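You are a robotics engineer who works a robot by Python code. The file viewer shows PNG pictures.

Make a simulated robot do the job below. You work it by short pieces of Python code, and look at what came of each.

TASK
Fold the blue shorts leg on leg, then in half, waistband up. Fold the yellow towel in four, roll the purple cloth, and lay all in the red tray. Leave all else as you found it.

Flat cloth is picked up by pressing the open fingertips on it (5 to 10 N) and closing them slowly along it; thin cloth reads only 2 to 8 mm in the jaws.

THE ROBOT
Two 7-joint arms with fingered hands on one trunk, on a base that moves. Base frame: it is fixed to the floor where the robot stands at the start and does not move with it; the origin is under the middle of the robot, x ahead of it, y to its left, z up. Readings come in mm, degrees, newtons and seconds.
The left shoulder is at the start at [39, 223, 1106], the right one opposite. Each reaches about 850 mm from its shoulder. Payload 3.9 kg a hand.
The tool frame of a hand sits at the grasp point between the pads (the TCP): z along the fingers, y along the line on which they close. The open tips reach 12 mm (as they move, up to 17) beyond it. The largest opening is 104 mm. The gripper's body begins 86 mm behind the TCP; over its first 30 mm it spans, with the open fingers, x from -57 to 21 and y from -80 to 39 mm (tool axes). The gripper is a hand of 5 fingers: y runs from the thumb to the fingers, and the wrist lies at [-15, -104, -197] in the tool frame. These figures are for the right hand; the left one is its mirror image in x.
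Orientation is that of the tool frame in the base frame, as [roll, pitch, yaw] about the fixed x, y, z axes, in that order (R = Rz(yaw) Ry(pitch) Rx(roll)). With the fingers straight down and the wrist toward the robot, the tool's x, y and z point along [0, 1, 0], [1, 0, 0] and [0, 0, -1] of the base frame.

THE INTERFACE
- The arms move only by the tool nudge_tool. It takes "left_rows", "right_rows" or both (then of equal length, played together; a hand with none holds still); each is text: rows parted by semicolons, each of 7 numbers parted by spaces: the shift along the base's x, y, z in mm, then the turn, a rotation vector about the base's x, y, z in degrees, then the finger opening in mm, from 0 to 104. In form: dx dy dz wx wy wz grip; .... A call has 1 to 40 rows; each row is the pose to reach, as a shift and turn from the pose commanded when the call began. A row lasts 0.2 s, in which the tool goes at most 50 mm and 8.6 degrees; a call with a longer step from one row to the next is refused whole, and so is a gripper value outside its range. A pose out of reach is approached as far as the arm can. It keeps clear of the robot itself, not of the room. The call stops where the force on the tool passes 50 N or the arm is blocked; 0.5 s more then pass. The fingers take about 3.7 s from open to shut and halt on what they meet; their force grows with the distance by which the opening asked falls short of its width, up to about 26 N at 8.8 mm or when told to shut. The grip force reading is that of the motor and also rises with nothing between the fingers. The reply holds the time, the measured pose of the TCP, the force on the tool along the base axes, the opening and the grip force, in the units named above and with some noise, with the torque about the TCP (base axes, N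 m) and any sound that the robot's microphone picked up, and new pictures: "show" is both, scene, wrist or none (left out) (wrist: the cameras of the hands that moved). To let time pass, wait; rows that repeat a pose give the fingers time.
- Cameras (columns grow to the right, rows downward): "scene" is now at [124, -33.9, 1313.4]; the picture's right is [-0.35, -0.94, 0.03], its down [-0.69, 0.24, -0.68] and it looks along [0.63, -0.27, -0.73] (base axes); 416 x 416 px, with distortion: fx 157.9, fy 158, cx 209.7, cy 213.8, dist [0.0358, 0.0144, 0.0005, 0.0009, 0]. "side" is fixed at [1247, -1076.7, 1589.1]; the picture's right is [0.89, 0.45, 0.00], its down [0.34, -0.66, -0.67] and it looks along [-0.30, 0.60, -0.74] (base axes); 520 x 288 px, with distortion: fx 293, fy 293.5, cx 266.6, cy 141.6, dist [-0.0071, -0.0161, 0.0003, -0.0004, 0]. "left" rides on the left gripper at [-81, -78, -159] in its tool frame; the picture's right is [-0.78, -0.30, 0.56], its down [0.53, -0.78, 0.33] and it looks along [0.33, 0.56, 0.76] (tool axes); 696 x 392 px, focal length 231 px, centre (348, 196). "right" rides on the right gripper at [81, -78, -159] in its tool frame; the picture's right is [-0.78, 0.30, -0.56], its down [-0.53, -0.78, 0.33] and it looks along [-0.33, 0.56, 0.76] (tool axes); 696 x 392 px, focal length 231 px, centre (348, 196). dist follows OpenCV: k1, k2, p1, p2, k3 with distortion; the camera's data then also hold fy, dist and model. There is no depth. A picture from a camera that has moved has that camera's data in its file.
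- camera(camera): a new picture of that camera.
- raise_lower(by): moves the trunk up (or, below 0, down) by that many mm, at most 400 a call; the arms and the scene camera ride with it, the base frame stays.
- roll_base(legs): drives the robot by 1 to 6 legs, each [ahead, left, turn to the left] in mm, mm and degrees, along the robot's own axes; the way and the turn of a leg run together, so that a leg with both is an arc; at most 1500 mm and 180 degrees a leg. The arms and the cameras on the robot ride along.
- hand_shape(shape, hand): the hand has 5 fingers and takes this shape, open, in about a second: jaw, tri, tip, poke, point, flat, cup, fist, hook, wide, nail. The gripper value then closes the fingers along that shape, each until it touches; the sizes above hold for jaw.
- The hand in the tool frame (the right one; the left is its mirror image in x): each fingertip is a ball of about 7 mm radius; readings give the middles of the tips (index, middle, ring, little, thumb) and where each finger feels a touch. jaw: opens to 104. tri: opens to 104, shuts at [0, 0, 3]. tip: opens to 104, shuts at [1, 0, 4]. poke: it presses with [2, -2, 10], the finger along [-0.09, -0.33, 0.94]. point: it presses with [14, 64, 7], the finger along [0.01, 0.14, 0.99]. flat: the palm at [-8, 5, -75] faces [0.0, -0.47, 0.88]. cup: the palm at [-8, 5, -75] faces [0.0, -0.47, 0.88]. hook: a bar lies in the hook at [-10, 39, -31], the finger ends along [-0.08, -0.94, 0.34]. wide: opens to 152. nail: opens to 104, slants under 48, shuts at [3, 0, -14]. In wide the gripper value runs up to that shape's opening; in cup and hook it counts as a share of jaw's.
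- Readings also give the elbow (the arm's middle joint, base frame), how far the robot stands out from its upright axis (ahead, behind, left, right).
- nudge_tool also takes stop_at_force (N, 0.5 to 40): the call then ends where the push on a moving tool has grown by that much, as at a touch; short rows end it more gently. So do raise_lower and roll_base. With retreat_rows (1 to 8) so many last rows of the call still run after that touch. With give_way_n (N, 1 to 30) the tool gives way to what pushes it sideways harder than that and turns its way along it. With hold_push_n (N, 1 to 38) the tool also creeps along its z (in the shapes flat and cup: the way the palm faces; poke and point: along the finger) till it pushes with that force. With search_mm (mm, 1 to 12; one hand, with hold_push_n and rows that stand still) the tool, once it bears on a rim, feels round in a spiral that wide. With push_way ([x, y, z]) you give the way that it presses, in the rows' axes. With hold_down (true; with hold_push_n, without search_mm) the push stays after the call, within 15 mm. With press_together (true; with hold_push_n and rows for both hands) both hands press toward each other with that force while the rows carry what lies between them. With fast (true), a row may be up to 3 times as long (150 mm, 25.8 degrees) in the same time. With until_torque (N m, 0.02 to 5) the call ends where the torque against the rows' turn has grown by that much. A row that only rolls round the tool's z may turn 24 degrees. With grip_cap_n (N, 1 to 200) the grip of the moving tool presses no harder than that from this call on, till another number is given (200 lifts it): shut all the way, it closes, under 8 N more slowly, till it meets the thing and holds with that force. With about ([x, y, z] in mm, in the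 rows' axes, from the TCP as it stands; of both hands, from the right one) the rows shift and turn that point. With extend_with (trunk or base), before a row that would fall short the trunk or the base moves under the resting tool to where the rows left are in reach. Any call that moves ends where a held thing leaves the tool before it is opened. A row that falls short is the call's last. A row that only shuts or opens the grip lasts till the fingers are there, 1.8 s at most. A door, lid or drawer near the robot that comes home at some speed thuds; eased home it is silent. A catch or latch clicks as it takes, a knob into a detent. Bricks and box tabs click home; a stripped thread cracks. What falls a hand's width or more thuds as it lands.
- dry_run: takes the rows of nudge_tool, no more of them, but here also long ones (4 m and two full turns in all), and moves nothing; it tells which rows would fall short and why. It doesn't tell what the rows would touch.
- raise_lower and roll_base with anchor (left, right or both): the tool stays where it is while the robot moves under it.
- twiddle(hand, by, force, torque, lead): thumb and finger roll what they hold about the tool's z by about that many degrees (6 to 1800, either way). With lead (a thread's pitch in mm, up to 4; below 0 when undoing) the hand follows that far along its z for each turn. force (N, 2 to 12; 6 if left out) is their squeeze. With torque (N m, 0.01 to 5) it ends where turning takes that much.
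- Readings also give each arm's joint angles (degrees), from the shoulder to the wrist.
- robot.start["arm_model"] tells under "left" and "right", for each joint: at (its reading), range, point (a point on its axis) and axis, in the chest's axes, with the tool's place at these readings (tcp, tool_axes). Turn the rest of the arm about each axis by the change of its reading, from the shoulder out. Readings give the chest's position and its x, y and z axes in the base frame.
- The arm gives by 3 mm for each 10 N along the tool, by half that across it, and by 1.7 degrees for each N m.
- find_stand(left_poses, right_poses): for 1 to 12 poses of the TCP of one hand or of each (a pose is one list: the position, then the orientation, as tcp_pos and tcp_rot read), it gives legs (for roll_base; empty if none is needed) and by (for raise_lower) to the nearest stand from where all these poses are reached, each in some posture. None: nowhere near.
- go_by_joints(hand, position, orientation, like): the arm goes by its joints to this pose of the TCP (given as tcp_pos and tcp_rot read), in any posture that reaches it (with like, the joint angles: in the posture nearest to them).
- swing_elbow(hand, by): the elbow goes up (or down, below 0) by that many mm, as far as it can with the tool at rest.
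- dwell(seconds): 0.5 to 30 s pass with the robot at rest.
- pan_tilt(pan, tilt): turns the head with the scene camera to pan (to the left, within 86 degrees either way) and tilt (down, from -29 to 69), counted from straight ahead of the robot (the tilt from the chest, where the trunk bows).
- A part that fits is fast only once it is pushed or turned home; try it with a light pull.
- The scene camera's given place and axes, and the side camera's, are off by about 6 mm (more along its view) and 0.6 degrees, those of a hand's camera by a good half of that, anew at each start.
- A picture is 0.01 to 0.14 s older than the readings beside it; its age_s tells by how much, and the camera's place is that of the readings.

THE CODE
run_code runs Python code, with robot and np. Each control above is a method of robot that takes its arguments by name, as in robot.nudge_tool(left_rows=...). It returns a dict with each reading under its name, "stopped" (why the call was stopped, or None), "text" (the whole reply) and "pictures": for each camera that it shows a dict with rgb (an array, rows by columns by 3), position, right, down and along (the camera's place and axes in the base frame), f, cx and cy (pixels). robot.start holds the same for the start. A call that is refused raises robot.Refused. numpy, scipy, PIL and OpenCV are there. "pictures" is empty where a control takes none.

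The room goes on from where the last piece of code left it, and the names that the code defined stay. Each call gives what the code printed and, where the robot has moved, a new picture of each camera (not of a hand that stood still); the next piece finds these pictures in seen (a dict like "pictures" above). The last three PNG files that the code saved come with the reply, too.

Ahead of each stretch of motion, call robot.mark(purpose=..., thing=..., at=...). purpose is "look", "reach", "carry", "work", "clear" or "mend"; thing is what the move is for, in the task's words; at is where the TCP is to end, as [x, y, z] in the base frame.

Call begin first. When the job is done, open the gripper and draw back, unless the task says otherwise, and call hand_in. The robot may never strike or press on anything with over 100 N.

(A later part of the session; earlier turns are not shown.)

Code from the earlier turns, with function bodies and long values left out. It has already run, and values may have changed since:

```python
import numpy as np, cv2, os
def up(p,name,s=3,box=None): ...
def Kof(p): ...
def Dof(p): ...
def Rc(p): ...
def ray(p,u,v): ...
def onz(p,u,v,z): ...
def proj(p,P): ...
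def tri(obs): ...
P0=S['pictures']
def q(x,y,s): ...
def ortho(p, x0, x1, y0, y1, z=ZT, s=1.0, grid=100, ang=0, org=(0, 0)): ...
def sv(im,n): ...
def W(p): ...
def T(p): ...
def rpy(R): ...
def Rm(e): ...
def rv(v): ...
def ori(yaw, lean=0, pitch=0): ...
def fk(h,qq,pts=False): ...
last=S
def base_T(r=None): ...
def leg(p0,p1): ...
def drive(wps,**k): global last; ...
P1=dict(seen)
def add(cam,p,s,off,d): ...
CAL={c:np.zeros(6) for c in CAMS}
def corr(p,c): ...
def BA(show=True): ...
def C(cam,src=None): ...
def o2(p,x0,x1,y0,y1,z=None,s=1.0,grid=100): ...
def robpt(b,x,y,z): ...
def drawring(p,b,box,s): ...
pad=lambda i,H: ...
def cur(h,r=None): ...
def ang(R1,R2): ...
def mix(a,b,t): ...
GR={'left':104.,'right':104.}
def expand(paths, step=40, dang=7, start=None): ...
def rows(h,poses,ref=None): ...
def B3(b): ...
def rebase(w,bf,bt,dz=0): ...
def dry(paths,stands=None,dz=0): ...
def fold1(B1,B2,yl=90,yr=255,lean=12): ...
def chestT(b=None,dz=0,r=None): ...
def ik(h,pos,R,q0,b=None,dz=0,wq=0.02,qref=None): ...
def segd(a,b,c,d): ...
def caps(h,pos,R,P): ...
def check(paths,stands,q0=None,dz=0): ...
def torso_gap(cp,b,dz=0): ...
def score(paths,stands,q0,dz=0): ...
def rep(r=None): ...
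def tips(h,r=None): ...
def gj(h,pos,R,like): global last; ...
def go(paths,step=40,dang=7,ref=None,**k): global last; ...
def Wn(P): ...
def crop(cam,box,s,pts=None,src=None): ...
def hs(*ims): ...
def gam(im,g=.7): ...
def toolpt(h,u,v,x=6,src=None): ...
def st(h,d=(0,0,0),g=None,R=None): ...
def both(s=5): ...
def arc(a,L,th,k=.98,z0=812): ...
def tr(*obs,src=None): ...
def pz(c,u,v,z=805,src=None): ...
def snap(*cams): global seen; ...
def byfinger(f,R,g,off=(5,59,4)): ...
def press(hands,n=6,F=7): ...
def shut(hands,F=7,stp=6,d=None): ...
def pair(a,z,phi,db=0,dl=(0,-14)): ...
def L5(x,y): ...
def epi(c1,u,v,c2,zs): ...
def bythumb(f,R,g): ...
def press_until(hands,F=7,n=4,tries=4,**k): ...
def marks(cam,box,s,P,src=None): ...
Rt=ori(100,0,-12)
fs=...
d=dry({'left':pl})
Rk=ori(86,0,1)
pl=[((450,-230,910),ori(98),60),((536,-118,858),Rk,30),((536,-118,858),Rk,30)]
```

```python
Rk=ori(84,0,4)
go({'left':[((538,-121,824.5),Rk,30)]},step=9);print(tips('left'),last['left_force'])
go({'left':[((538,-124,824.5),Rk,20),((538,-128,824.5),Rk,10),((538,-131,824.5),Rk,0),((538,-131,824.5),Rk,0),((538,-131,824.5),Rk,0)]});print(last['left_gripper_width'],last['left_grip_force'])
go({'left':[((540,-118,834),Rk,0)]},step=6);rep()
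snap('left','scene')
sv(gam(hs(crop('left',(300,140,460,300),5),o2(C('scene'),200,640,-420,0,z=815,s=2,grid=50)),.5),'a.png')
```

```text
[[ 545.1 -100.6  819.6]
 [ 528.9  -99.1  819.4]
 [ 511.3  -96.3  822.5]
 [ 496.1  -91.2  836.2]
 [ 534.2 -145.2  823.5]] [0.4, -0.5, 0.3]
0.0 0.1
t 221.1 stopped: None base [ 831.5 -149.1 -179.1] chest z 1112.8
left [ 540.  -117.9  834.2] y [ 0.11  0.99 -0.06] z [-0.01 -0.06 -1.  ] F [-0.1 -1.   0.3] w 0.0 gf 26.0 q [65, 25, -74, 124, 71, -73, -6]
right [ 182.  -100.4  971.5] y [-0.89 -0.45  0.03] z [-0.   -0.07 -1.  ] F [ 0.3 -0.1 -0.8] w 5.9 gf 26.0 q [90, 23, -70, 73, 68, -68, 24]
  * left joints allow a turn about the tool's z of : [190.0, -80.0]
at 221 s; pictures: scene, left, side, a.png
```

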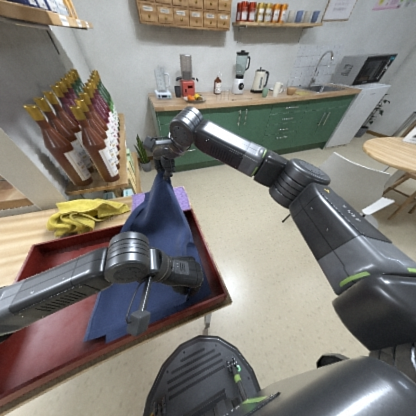

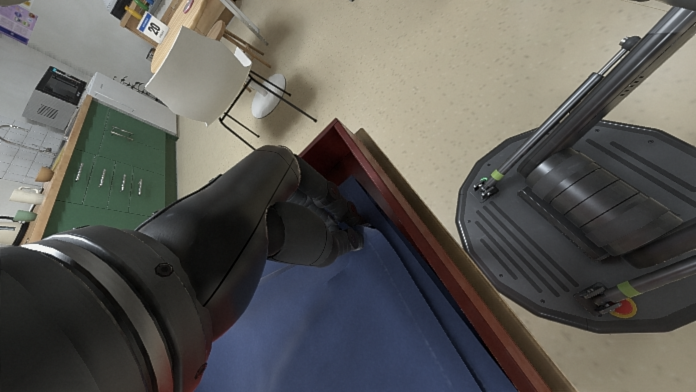

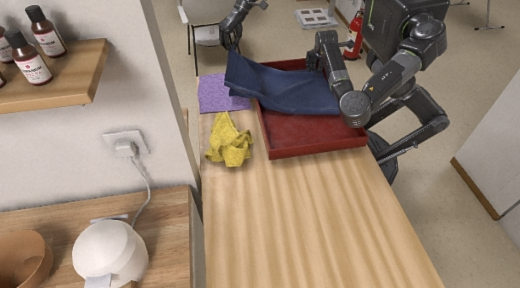

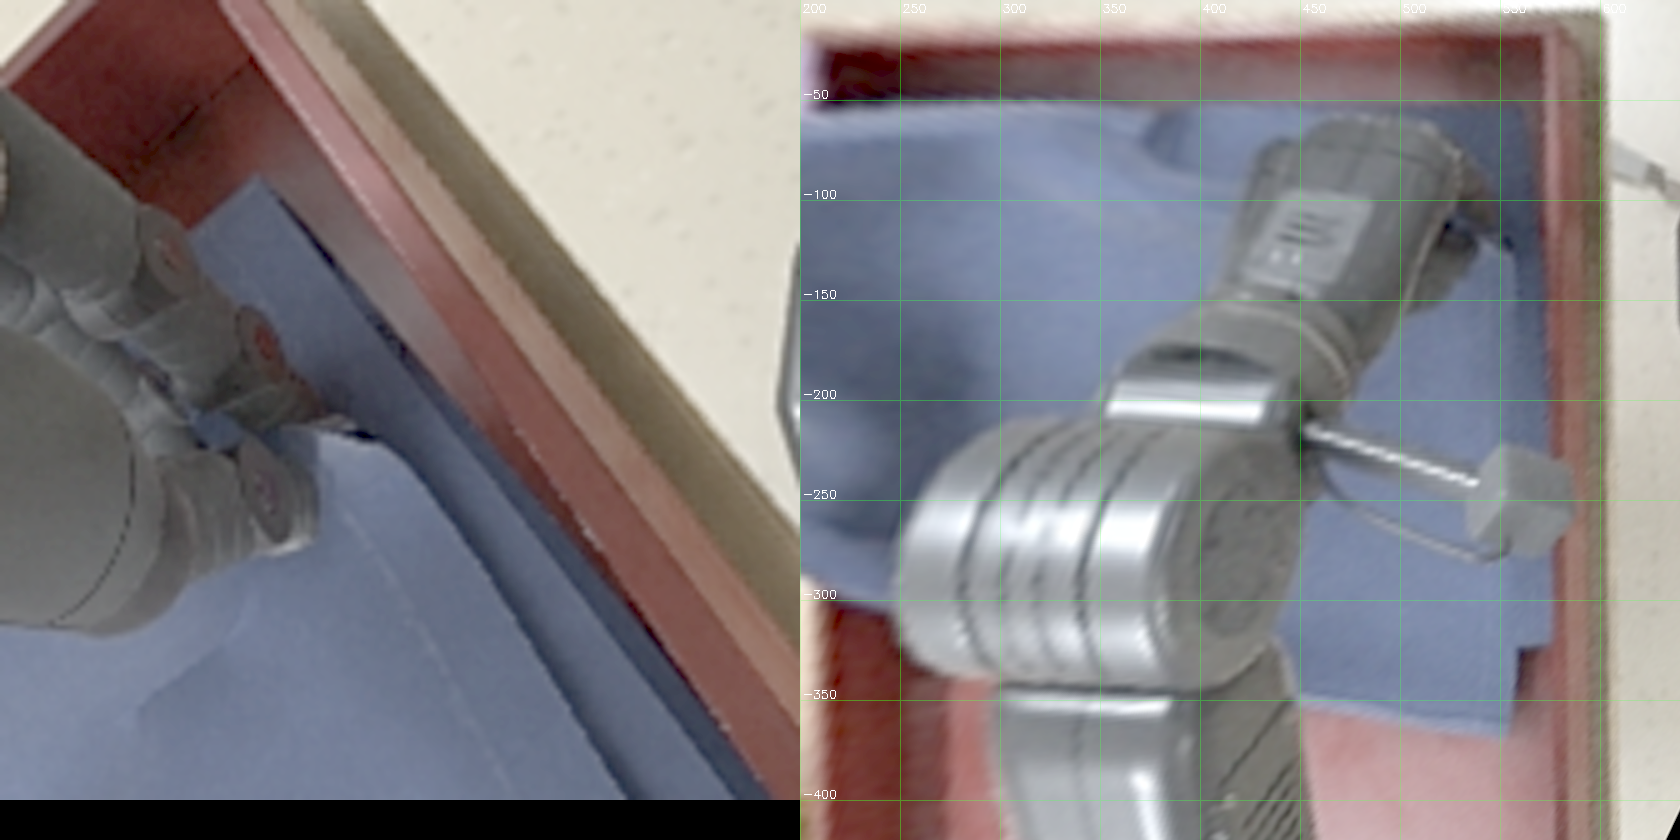

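```python
R2=ori(86,0,-8)
go({'left':[((541,-78,834),R2,0)]},step=6);print(last.get('left_touch'),last['left_force'])
go({'left':[((541,-80,832),R2,16),((541,-82,870),R2,18),((400,-220,930),ori(112),70),((260,-300,935),ori(125),100)]},step=[8,14,36,36]);rep()
snap()
sv(gam(hs(o2(C('scene'),200,640,-420,0,z=815,s=2,grid=50),crop('left',(200,60,520,330),3)),.55),'a.png')
sv(gam(hs(crop('right',(0,120,360,330),3),crop('side',(215,45,355,130),6)),.5),'b.png')
```

```text
None [0.3, -1.0, 0.2]
t 227.3 stopped: None base [ 831.5 -149.1 -179.1] chest z 1112.9
left [ 259.7 -300.8  934. ] y [-0.57  0.82 -0.  ] z [ 0.01  0.   -1.  ] F [ 0.  -0.6  0.1] w 95.8 gf 0.0 q [77, 38, -56, 86, 82, -75, -14]
right [ 181.8 -100.9  971.6] y [-0.89 -0.45  0.03] z [-0.   -0.07 -1.  ] F [ 0.5 -0.2 -1. ] w 5.9 gf 26.1 q [90, 23, -70, 74, 68, -68, 24]
  * left joints allow a turn about the tool's z of : [80.0, -190.0]
at 227 s; pictures: scene, left, side, a.png, b.png
```

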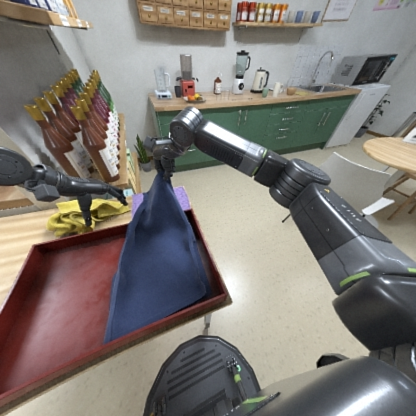

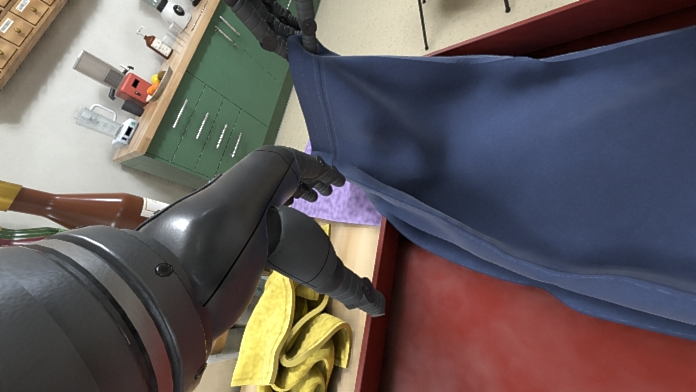

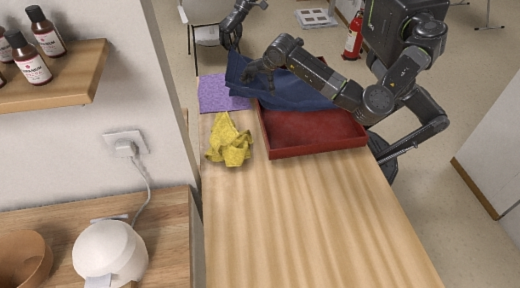

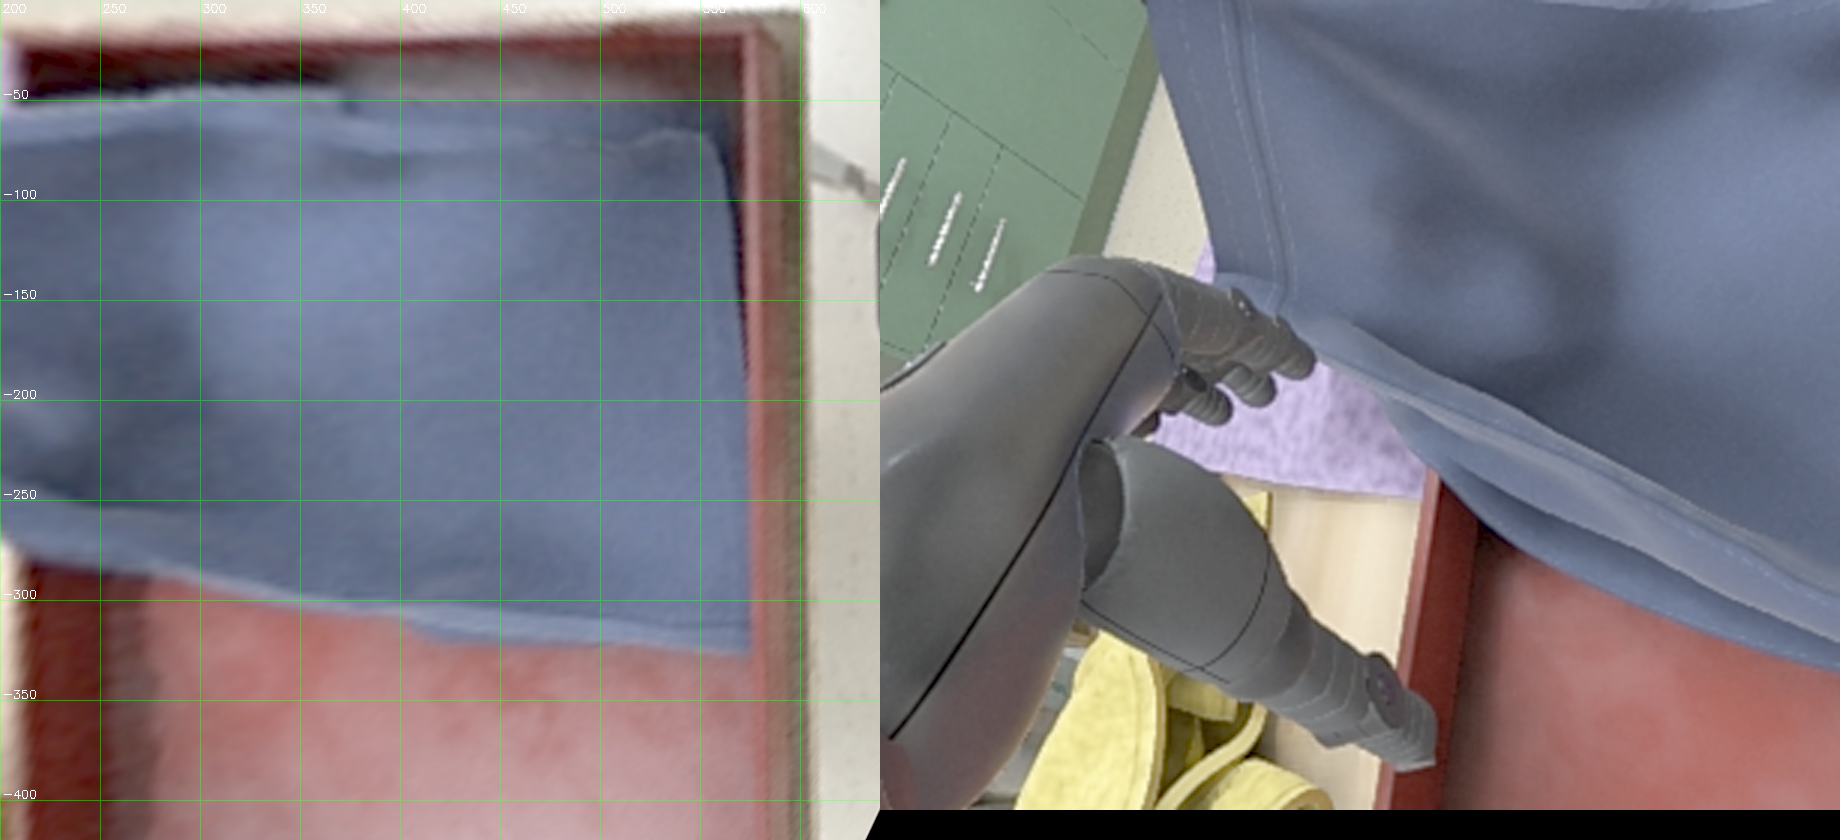

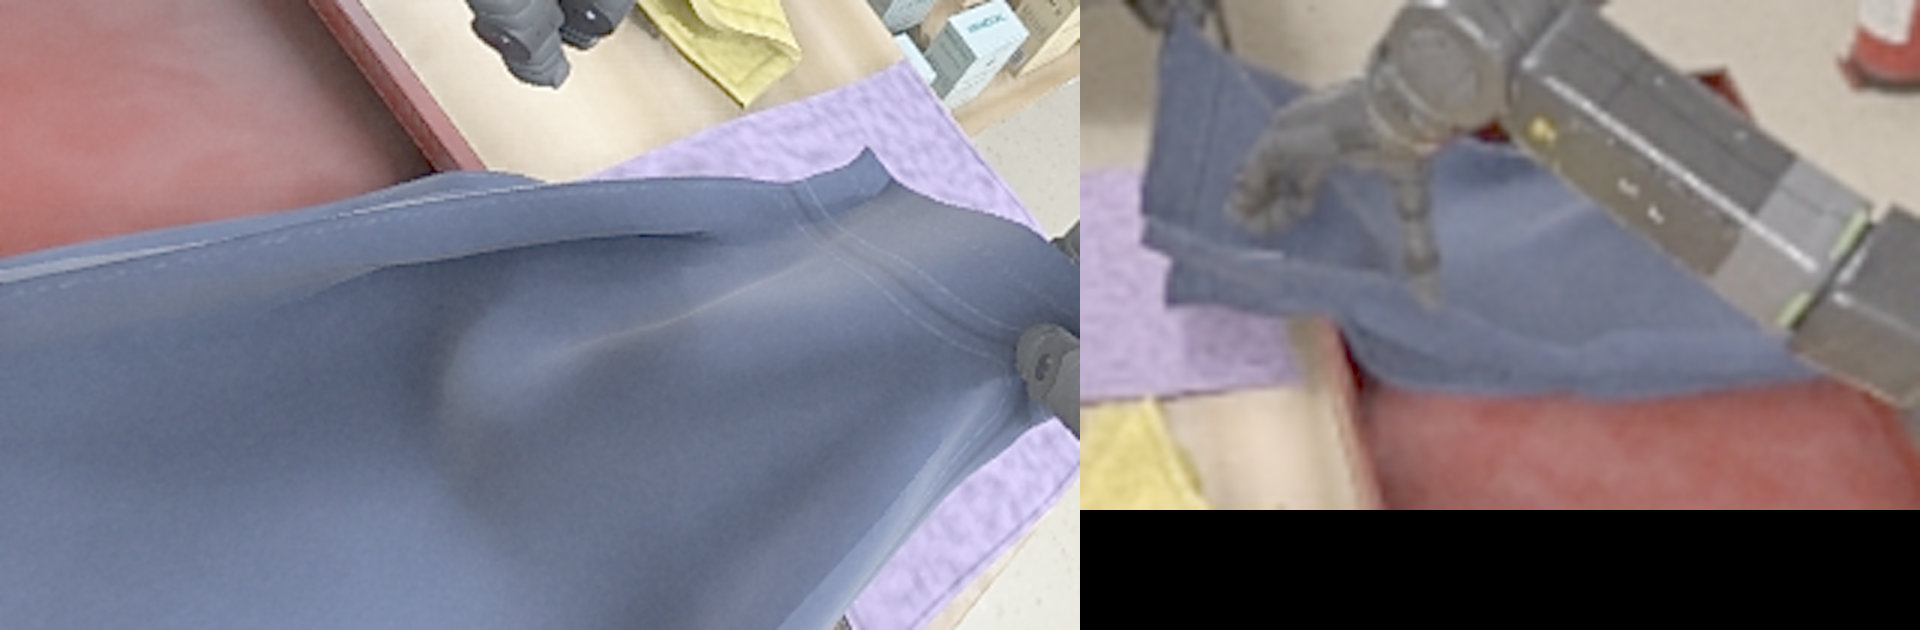

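```python
print('R corner',tr(('right',288.3,169),('left',311.7,150.7)),tr(('right',288.3,169),('side',225.3,80.6)))
print('R band/flap base',tr(('right',296,181),('side',225.5,85)))
for z in(810,830,850,870): print('L corner',pz('side',229.2,95.2,z),'L at rim',pz('side',254,97.5,z))
print('R seam at side',tr(('right',265,180),('left',336,165)))
sv(gam(hs(crop('side',(215,20,290,115),9),crop('scene',(115,150,200,240),9)),.5),'a.png')
print(tips('right'))
```

```text
R corner (array([ 148. , -192. ,  905.3]), [3.2, 3.2]) (array([ 137.4, -196.2,  896.5]), [1.4, 1.4])
R band/flap base (array([ 130.9, -185.8,  872.4]), [5.1, 5.1])
L corner [ 145.  -178.2  810. ] L at rim [ 243.3 -210.   810. ]
L corner [ 144.6 -202.9  830. ] L at rim [ 240.4 -233.8  830. ]
L corner [ 144.2 -227.5  850. ] L at rim [ 237.4 -257.7  850. ]
L corner [ 143.7 -252.2  870. ] L at rim [ 234.4 -281.6  870. ]
R seam at side (array([ 166.5, -200.5,  874.5]), [5.4, 5.4])
[[ 174.4 -112.4  968.7]
 [ 170.3  -93.9  968.9]
 [ 165.4  -78.6  971.2]
 [ 156.5  -65.2  980.9]
 [ 183.2 -101.6  972.5]]
at 227 s; pictures: a.png
```

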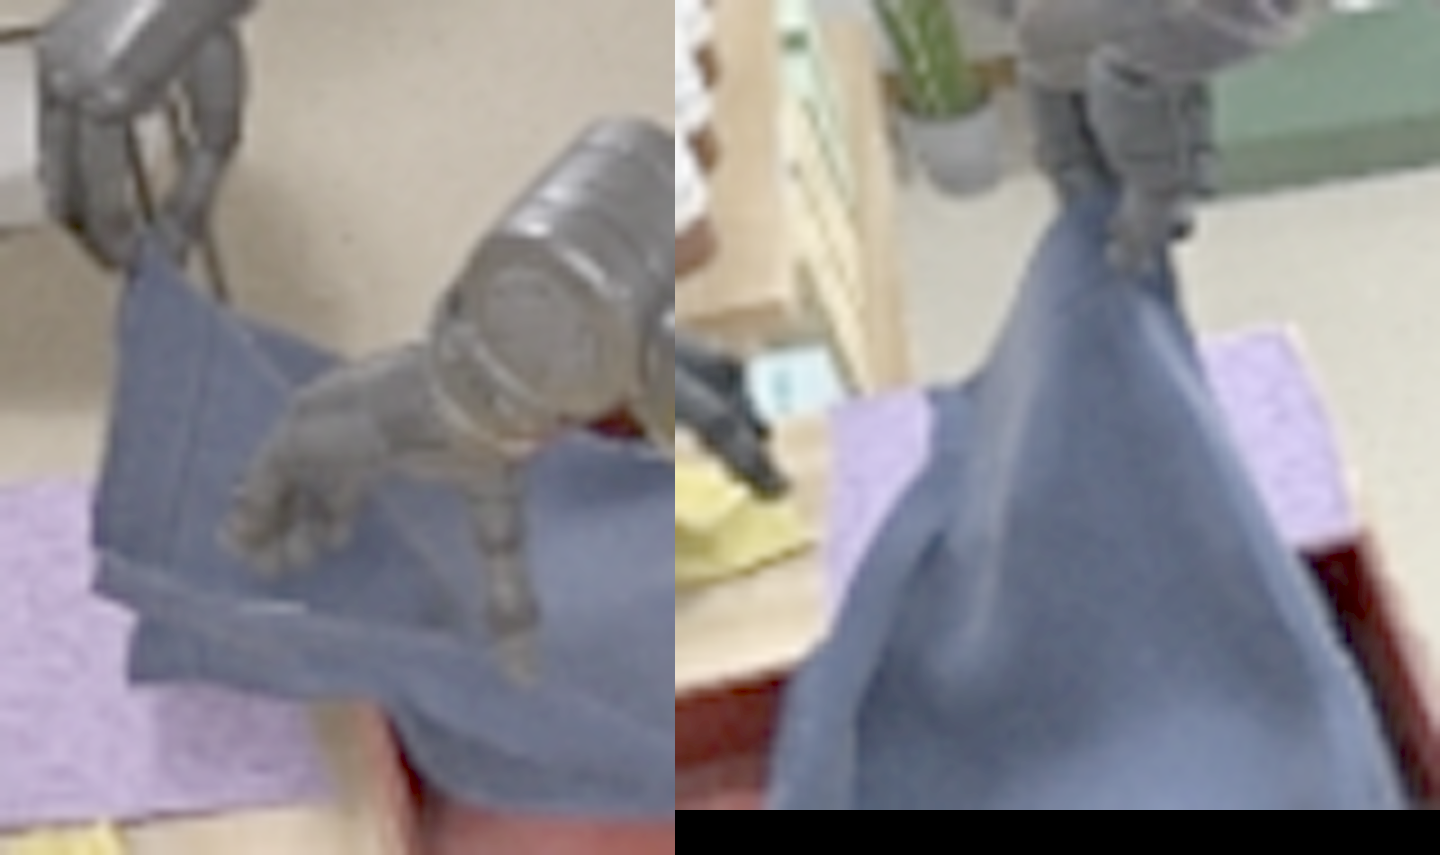

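```python
RR=cur('right')[1]
robot.mark(purpose='work',thing='blue shorts',at=W([280,-90,1020]).tolist())
pl=[((250,-305,985),ori(135),104),((240,-290,1030),ori(145),104)]
pr=[((225,-96,1000),RR,0),((280,-90,1020),RR,0)]
go({'left':pl,'right':pr},step=14);rep()
snap()
sv(gam(hs(crop('side',(215,0,310,115),7),crop('scene',(100,130,220,270),6)),.5),'a.png')
sv(gam(hs(crop('right',(0,50,400,392),2.2),crop('left',(250,30,620,360),2.2)),.5),'b.png')
```

```text
t 229.6 stopped: None base [ 831.5 -149.1 -179.1] chest z 1112.5
left [ 240.1 -289.  1030.2] y [-0.82  0.57 -0.  ] z [ 0. -0. -1.] F [-0.1 -0.5  0.3] w 101.0 gf 0.1 q [89, 33, -57, 85, 74, -82, 11]
right [ 280.   -89.3 1019.6] y [-0.89 -0.45  0.03] z [-0.01 -0.07 -1.  ] F [-0.  -0.4 -1.1] w 5.9 gf 26.1 q [93, 34, -68, 99, 70, -78, 39]
  * left joints allow a turn about the tool's z of : [80.0, -140.0]
  * right joints allow a turn about the tool's z of : [150.0, -110.0]
at 230 s; pictures: scene, right, left, side, a.png, b.png
```

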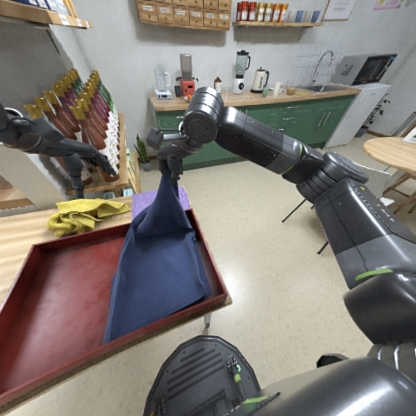

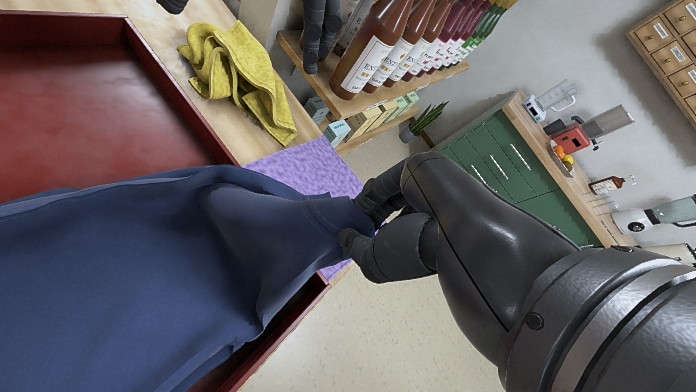

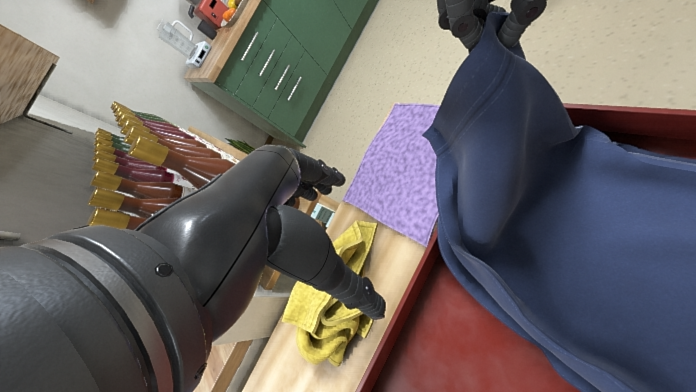

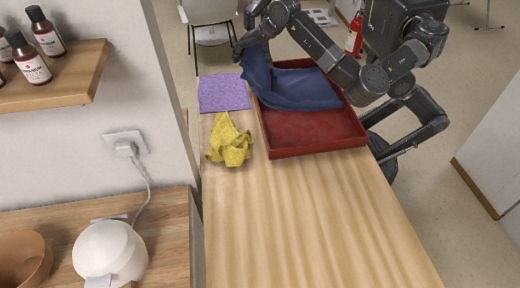

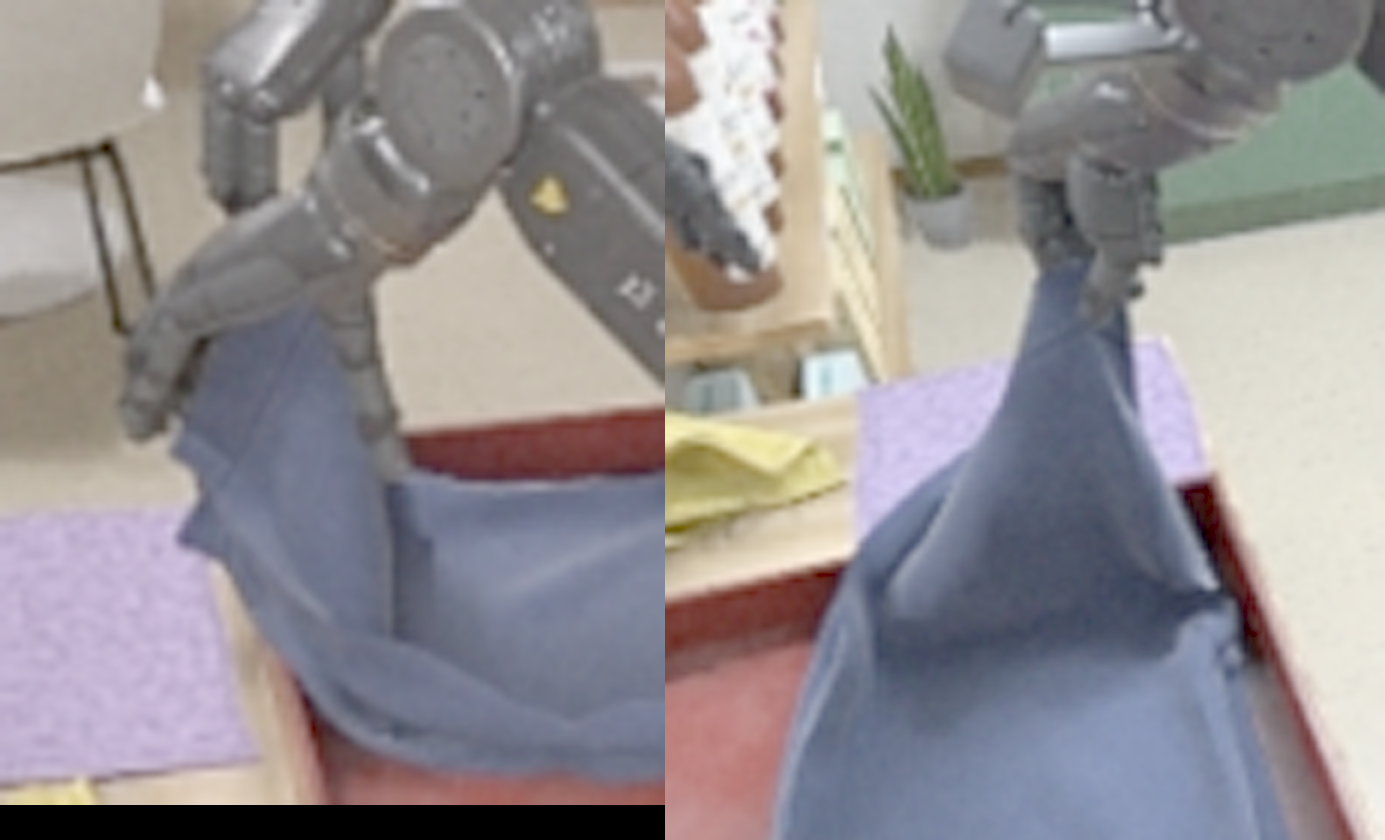

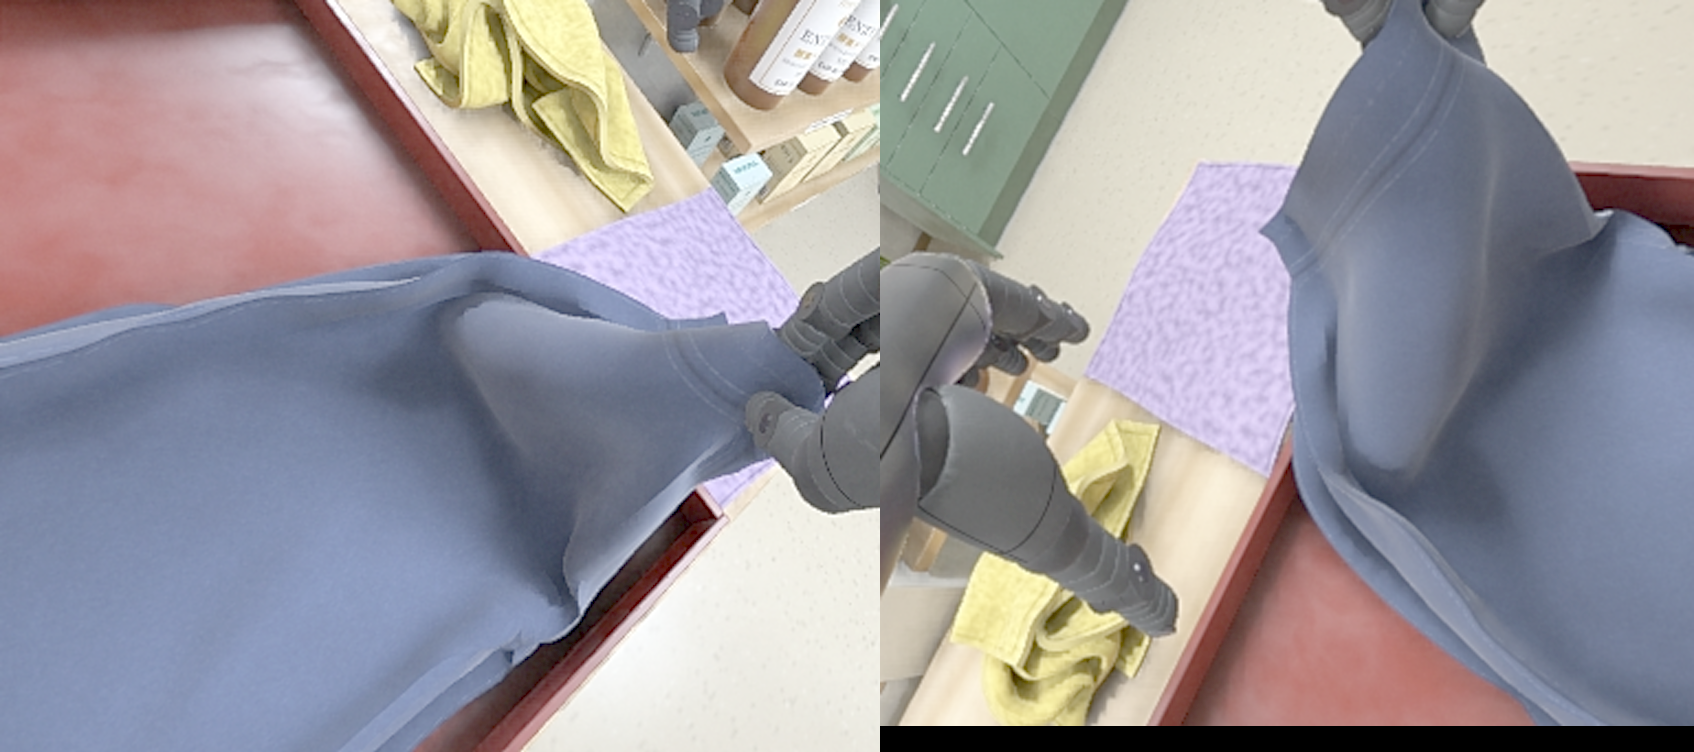

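```python
print('R corner',tr(('left',423,135),('right',329,192.5)),tr(('left',423,135),('side',239.3,64)))
print('R flap base top',tr(('left',432.5,127),('right',330,196)),'seam side',tr(('left',437.5,153),('right',302,194)))
for z in(860,875,890,905): print('L corner',pz('side',240.1,76.8,z))
# where the side rays of L's corner fall in the left picture
PP=np.array([pz('side',240.1,76.8,z) for z in range(850,930,10)])
sv(gam(hs(marks('left',(390,20,580,260),4,PP),marks('right',(200,140,370,280),4,PP)),.5),'a.png')
```

```text
R corner (array([ 195.7, -136.3,  925.5]), [0.6, 0.6]) (array([ 198.4, -138.1,  927.3]), [0.8, 0.8])
R flap base top (array([ 210.7, -130.7,  941. ]), [1.6, 1.6]) seam side (array([ 225.4, -154.6,  919. ]), [1.4, 1.4])
L corner [ 198.8 -129.7  860. ]
L corner [ 197.4 -150.5  875. ]
L corner [ 195.9 -171.3  890. ]
L corner [ 194.5 -192.1  905. ]
at 230 s; pictures: a.png
```

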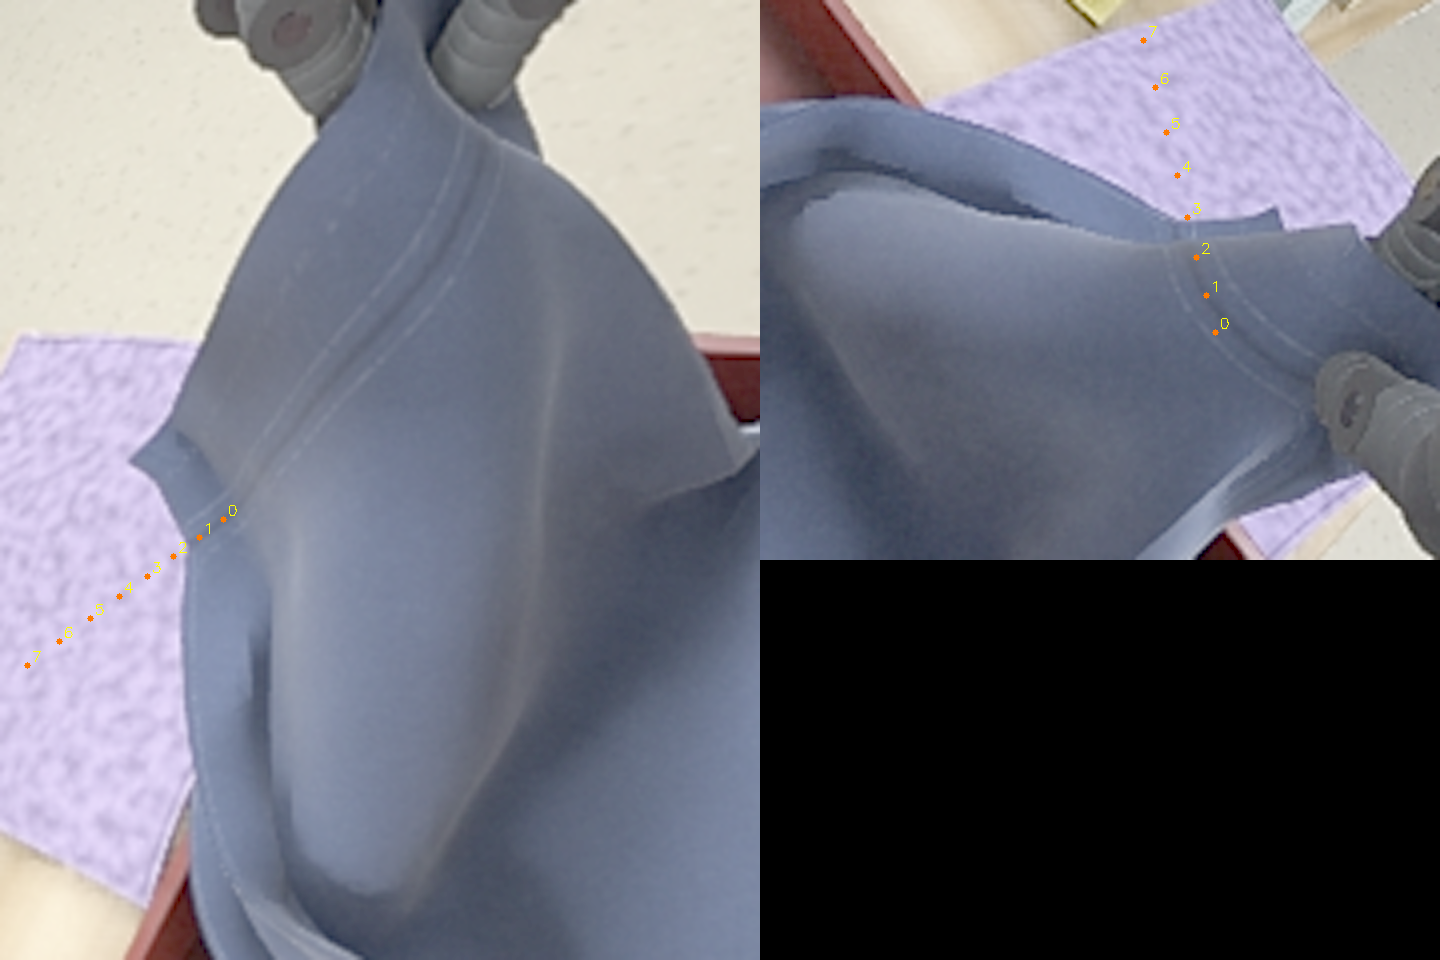

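```python
print('leg',[pz('scene',205,335,z) for z in(0,100,200)],pz('scene',208,314,0))
print('base rim',[pz('scene',*uv,200) for uv in((200,335),(220,337),(243,355))],base_T())
print('leg foot from earlier views',T(onz(corr(P1['scene'],CAL['scene']),182,296,0)).round(),T(onz(corr(P0['scene'],CAL['scene']),167.5,256,0)).round())
B=[800,-185,180]
for pit in(12,20):
    o=check({'left':[((160,-215,835),ori(152,0,pit),90)],'right':[((150,-92,862),RR,0)]},[B])
```

```text
leg [array([558.3, -63.1,   0. ]), array([568.8, -67.6, 100. ]), array([579.3, -72.1, 200. ])] [457.5  -7.2   0. ]
base rim [array([570. , -98.1, 200. ]), array([614.5,   3.1, 200. ]), array([717.7,  88.8, 200. ])] [ 831.53960965 -149.05478049 -179.1       ]
leg foot from earlier views [514. -38.   0.] [517. -37.   0.]
0  l e0 q[80, 9, -70, 56, 61, -71, 15] elb[442, -447, 1029] r e0 q[80, 28, -73, 74, 65, -57, 20] elb[472, 172, 1035] gap 8
0  l e0 q[84, 2, -70, 40, 65, -76, 8] elb[437, -404, 1047] r e0 q[80, 28, -73, 74, 65, -57, 20] elb[472, 172, 1035] gap 11
at 230 s; pictures: none, as the robot has not moved
```

```python
robot.mark(purpose='reach',thing='blue shorts',at=W([165,-220,835]).tolist())
pl=[((235,-300,1000),ori(143),100),((215,-300,960),ori(140,0,4),100),((200,-290,935),ori(138,0,8),100)]
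pr=[((215,-90,990),RR,0),((168,-88,925),RR,0),((152,-86,868),RR,0)]
d=dry({'left':pl,'right':pr});print(d)
go({'left':pl,'right':pr},step=18);rep()
snap()
sv(gam(hs(crop('side',(195,20,300,125),7),crop('scene',(100,150,220,270),6)),.5),'a.png')
sv(gam(hs(crop('right',(0,0,400,392),2.2),crop('left',(250,30,620,360),2.4)),.5),'b.png')
```

```text
every row is in reach
t 232.8 stopped: None base [ 831.5 -149.1 -179.1] chest z 1111.9
left [ 200.6 -289.8  935.2] y [-0.74  0.66 -0.14] z [ 0.1  -0.09 -0.99] F [ 0.  -0.6  0.3] w 96.9 gf 0.1 q [85, 26, -61, 68, 74, -79, -6]
right [152.2 -86.9 868.2] y [-0.89 -0.45  0.03] z [-0.   -0.07 -1.  ] F [0.  0.2 0.1] w 5.9 gf 25.2 q [82, 22, -72, 64, 65, -57, 17]
  * left joints allow a turn about the tool's z of : [40.0, -130.0]
  * right joints allow a turn about the tool's z of : [90.0, -50.0]
at 233 s; pictures: scene, right, left, side, a.png, b.png
```

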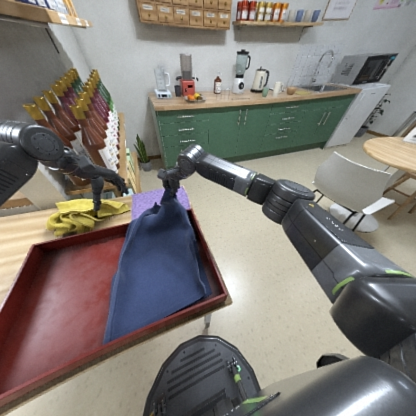

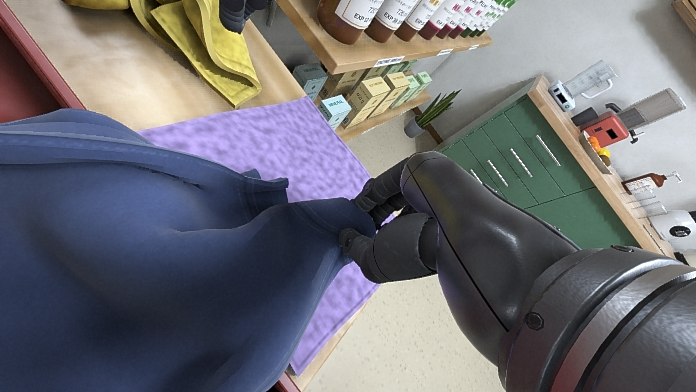

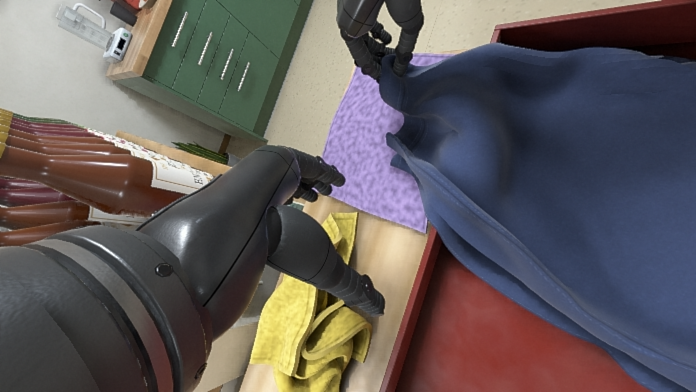

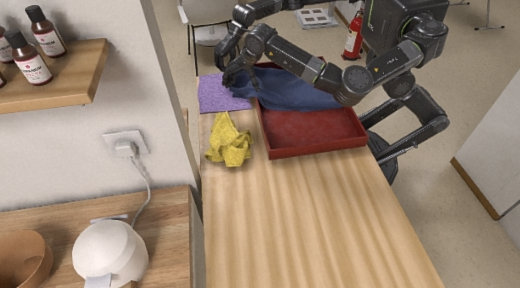

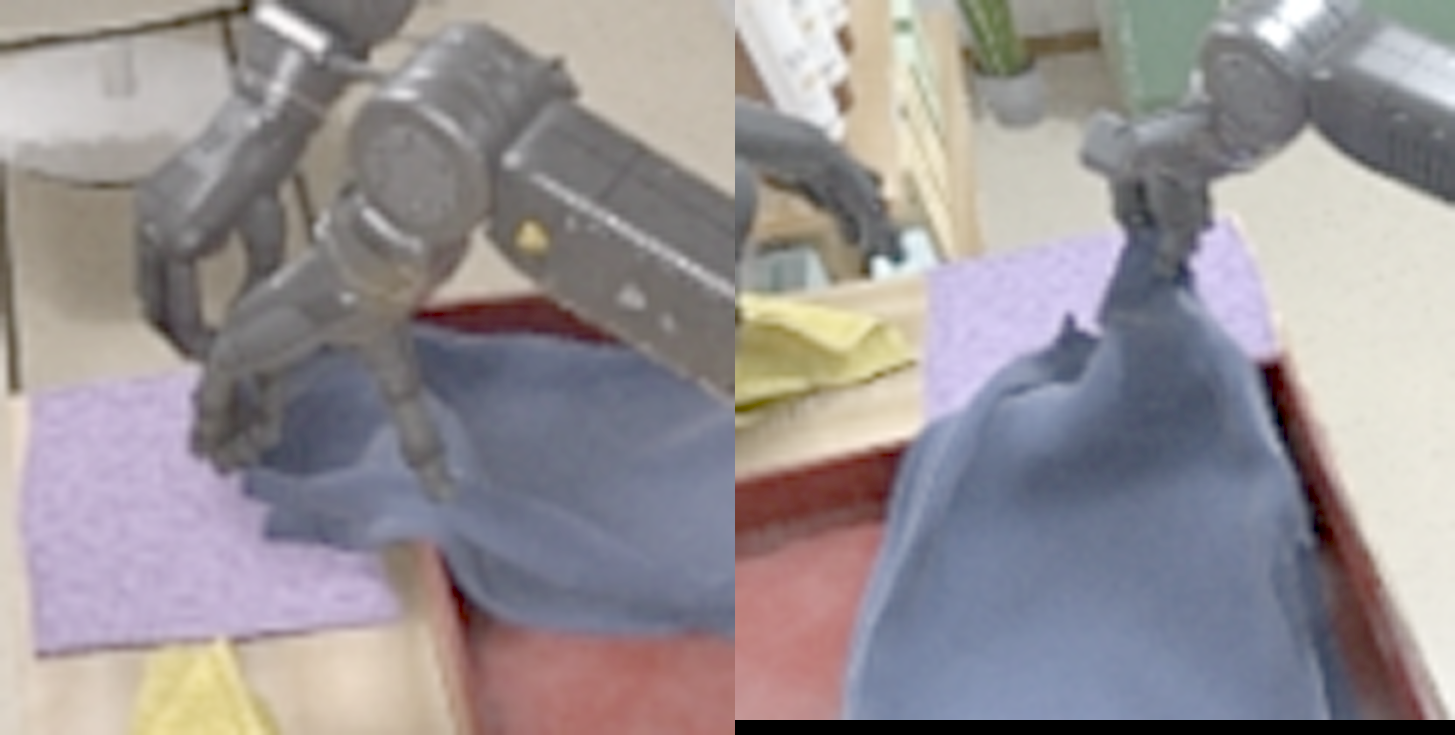

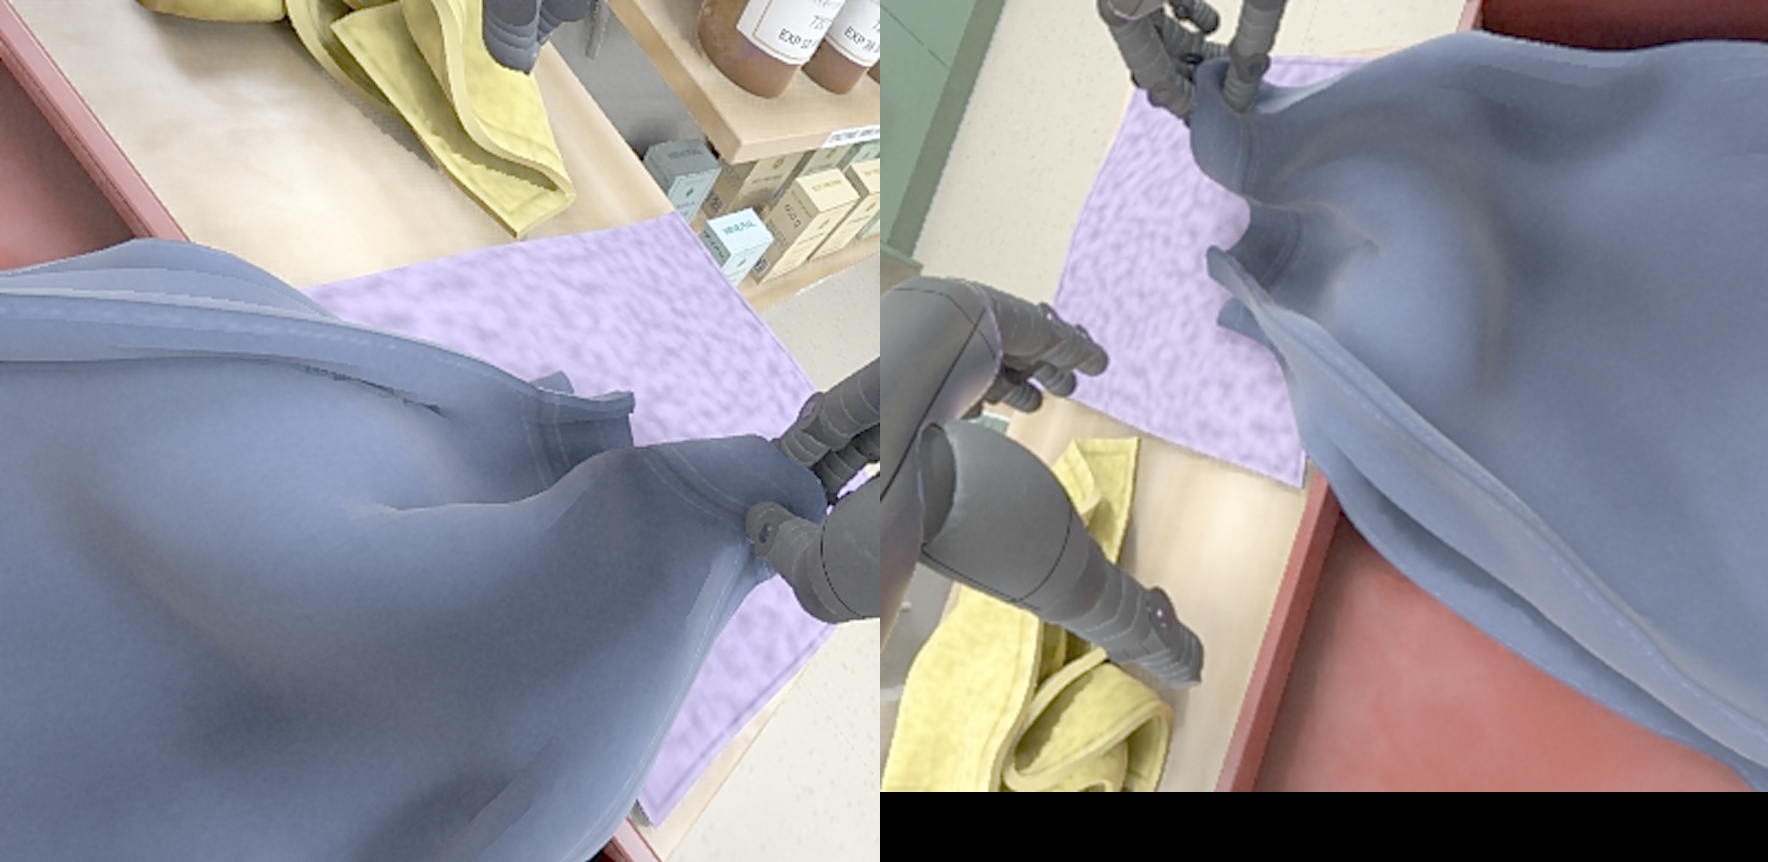

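```python
print('R corner',tr(('right',288,178.5),('left',388,133.3)))
print('L corner',tr(('right',257,169),('left',390.4,164.2)))
print('R flap base',tr(('right',287,190),('left',394,135)))
for z in(806,815,825): print(pz('left',404,116,z))
sv(gam(hs(crop('left',(370,50,470,220),5),crop('right',(220,150,380,260),5)),.45),'a.png')
```

```text
R corner (array([ 151.4, -158.7,  845.8]), [1.9, 1.9])
L corner (array([ 153.6, -190.3,  813.2]), [1.4, 1.4])
R flap base (array([ 151.1, -153.2,  829.6]), [2.7, 2.7])
[ 147.  -113.3  806. ]
[ 151.6 -117.9  815. ]
[ 156.8 -123.1  825. ]
at 233 s; pictures: a.png
```

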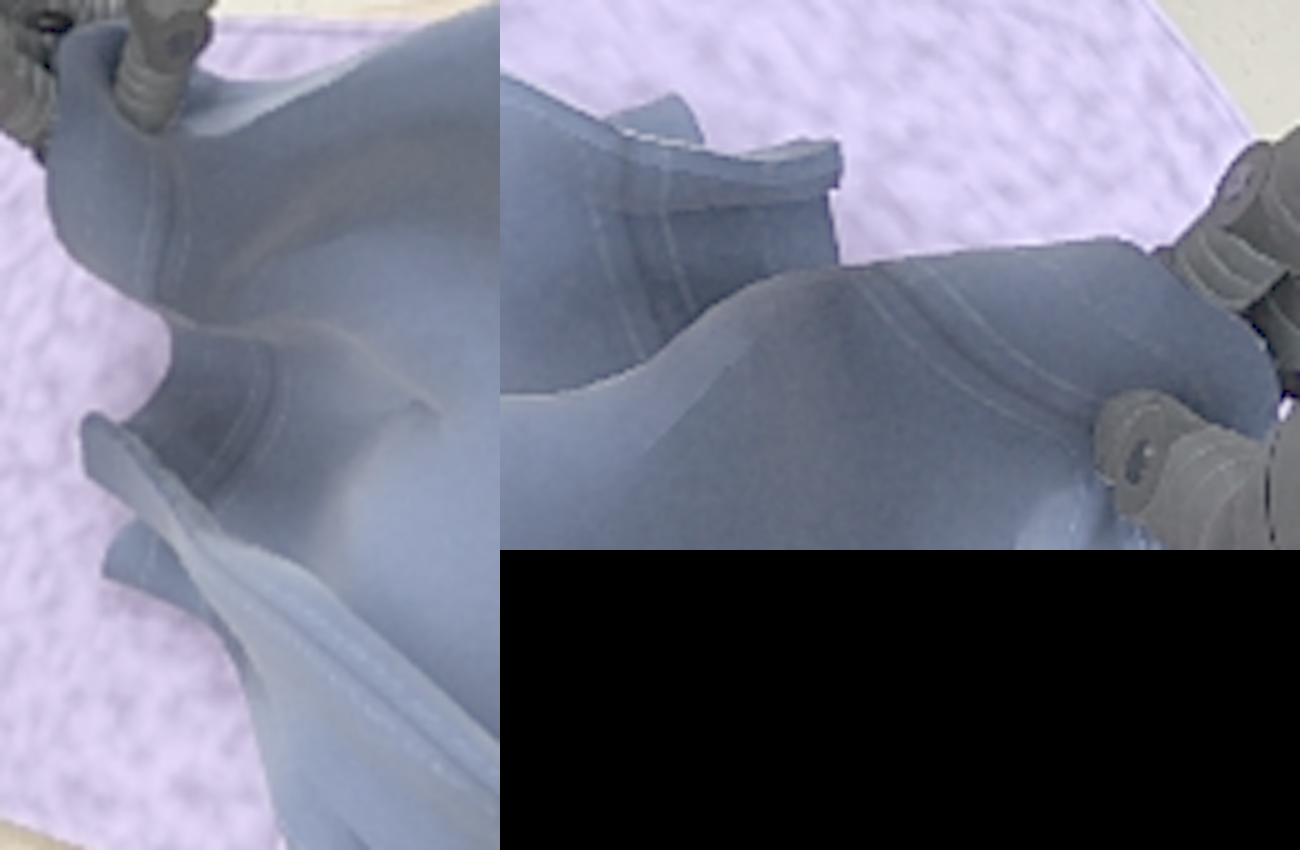

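```python
RR2=rv([0,0,10])@RR
pl=[((185,-235,930),ori(150,0,10),95),((165,-185,905),ori(162,0,12),90)]
pr=[((152,-60,878),rv([0,0,5])@RR,0),((152,-36,886),RR2,0)]
print(score({'left':pl,'right':pr},[base_T()]*2,{h:last[h+'_joint angles'] for h in GR}));d=dry({'left':pl,'right':pr});print(d)
if 'every row' in d:
    go({'left':pl,'right':pr},step=16);rep();print(tips('left'))
    snap()
    sv(gam(hs(crop('left',(300,60,520,340),3.2),crop('right',(130,40,400,300),3.4)),.45),'a.png')
```

```text
{'err': 0, 'gap': 44, 'torso': 231, 'marg': 27}
every row is in reach
t 235.8 stopped: None base [ 831.5 -149.1 -179.1] chest z 1113.0
left [ 164.8 -185.9  905.4] y [-0.93  0.31 -0.21] z [ 0.2  -0.06 -0.98] F [ 0.  -0.5  0. ] w 90.7 gf 0.1 q [88, 5, -68, 47, 61, -76, 20]
right [151.9 -35.4 886.1] y [-0.8  -0.59  0.03] z [ 0.01 -0.07 -1.  ] F [ 0.5 -0.4 -0.3] w 3.3 gf 26.0 q [82, 26, -67, 62, 77, -60, -4]
  * left joints allow a turn about the tool's z of : [30.0, -50.0]
  * right joints allow a turn about the tool's z of : [110.0, -40.0]
[[ 119.7 -164.7  890.7]
 [ 113.1 -179.9  891.1]
 [ 106.8 -194.8  894.2]
 [  99.6 -209.3  911.2]
 [ 215.2 -202.1  913.2]]
at 236 s; pictures: scene, right, left, side, a.png
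```

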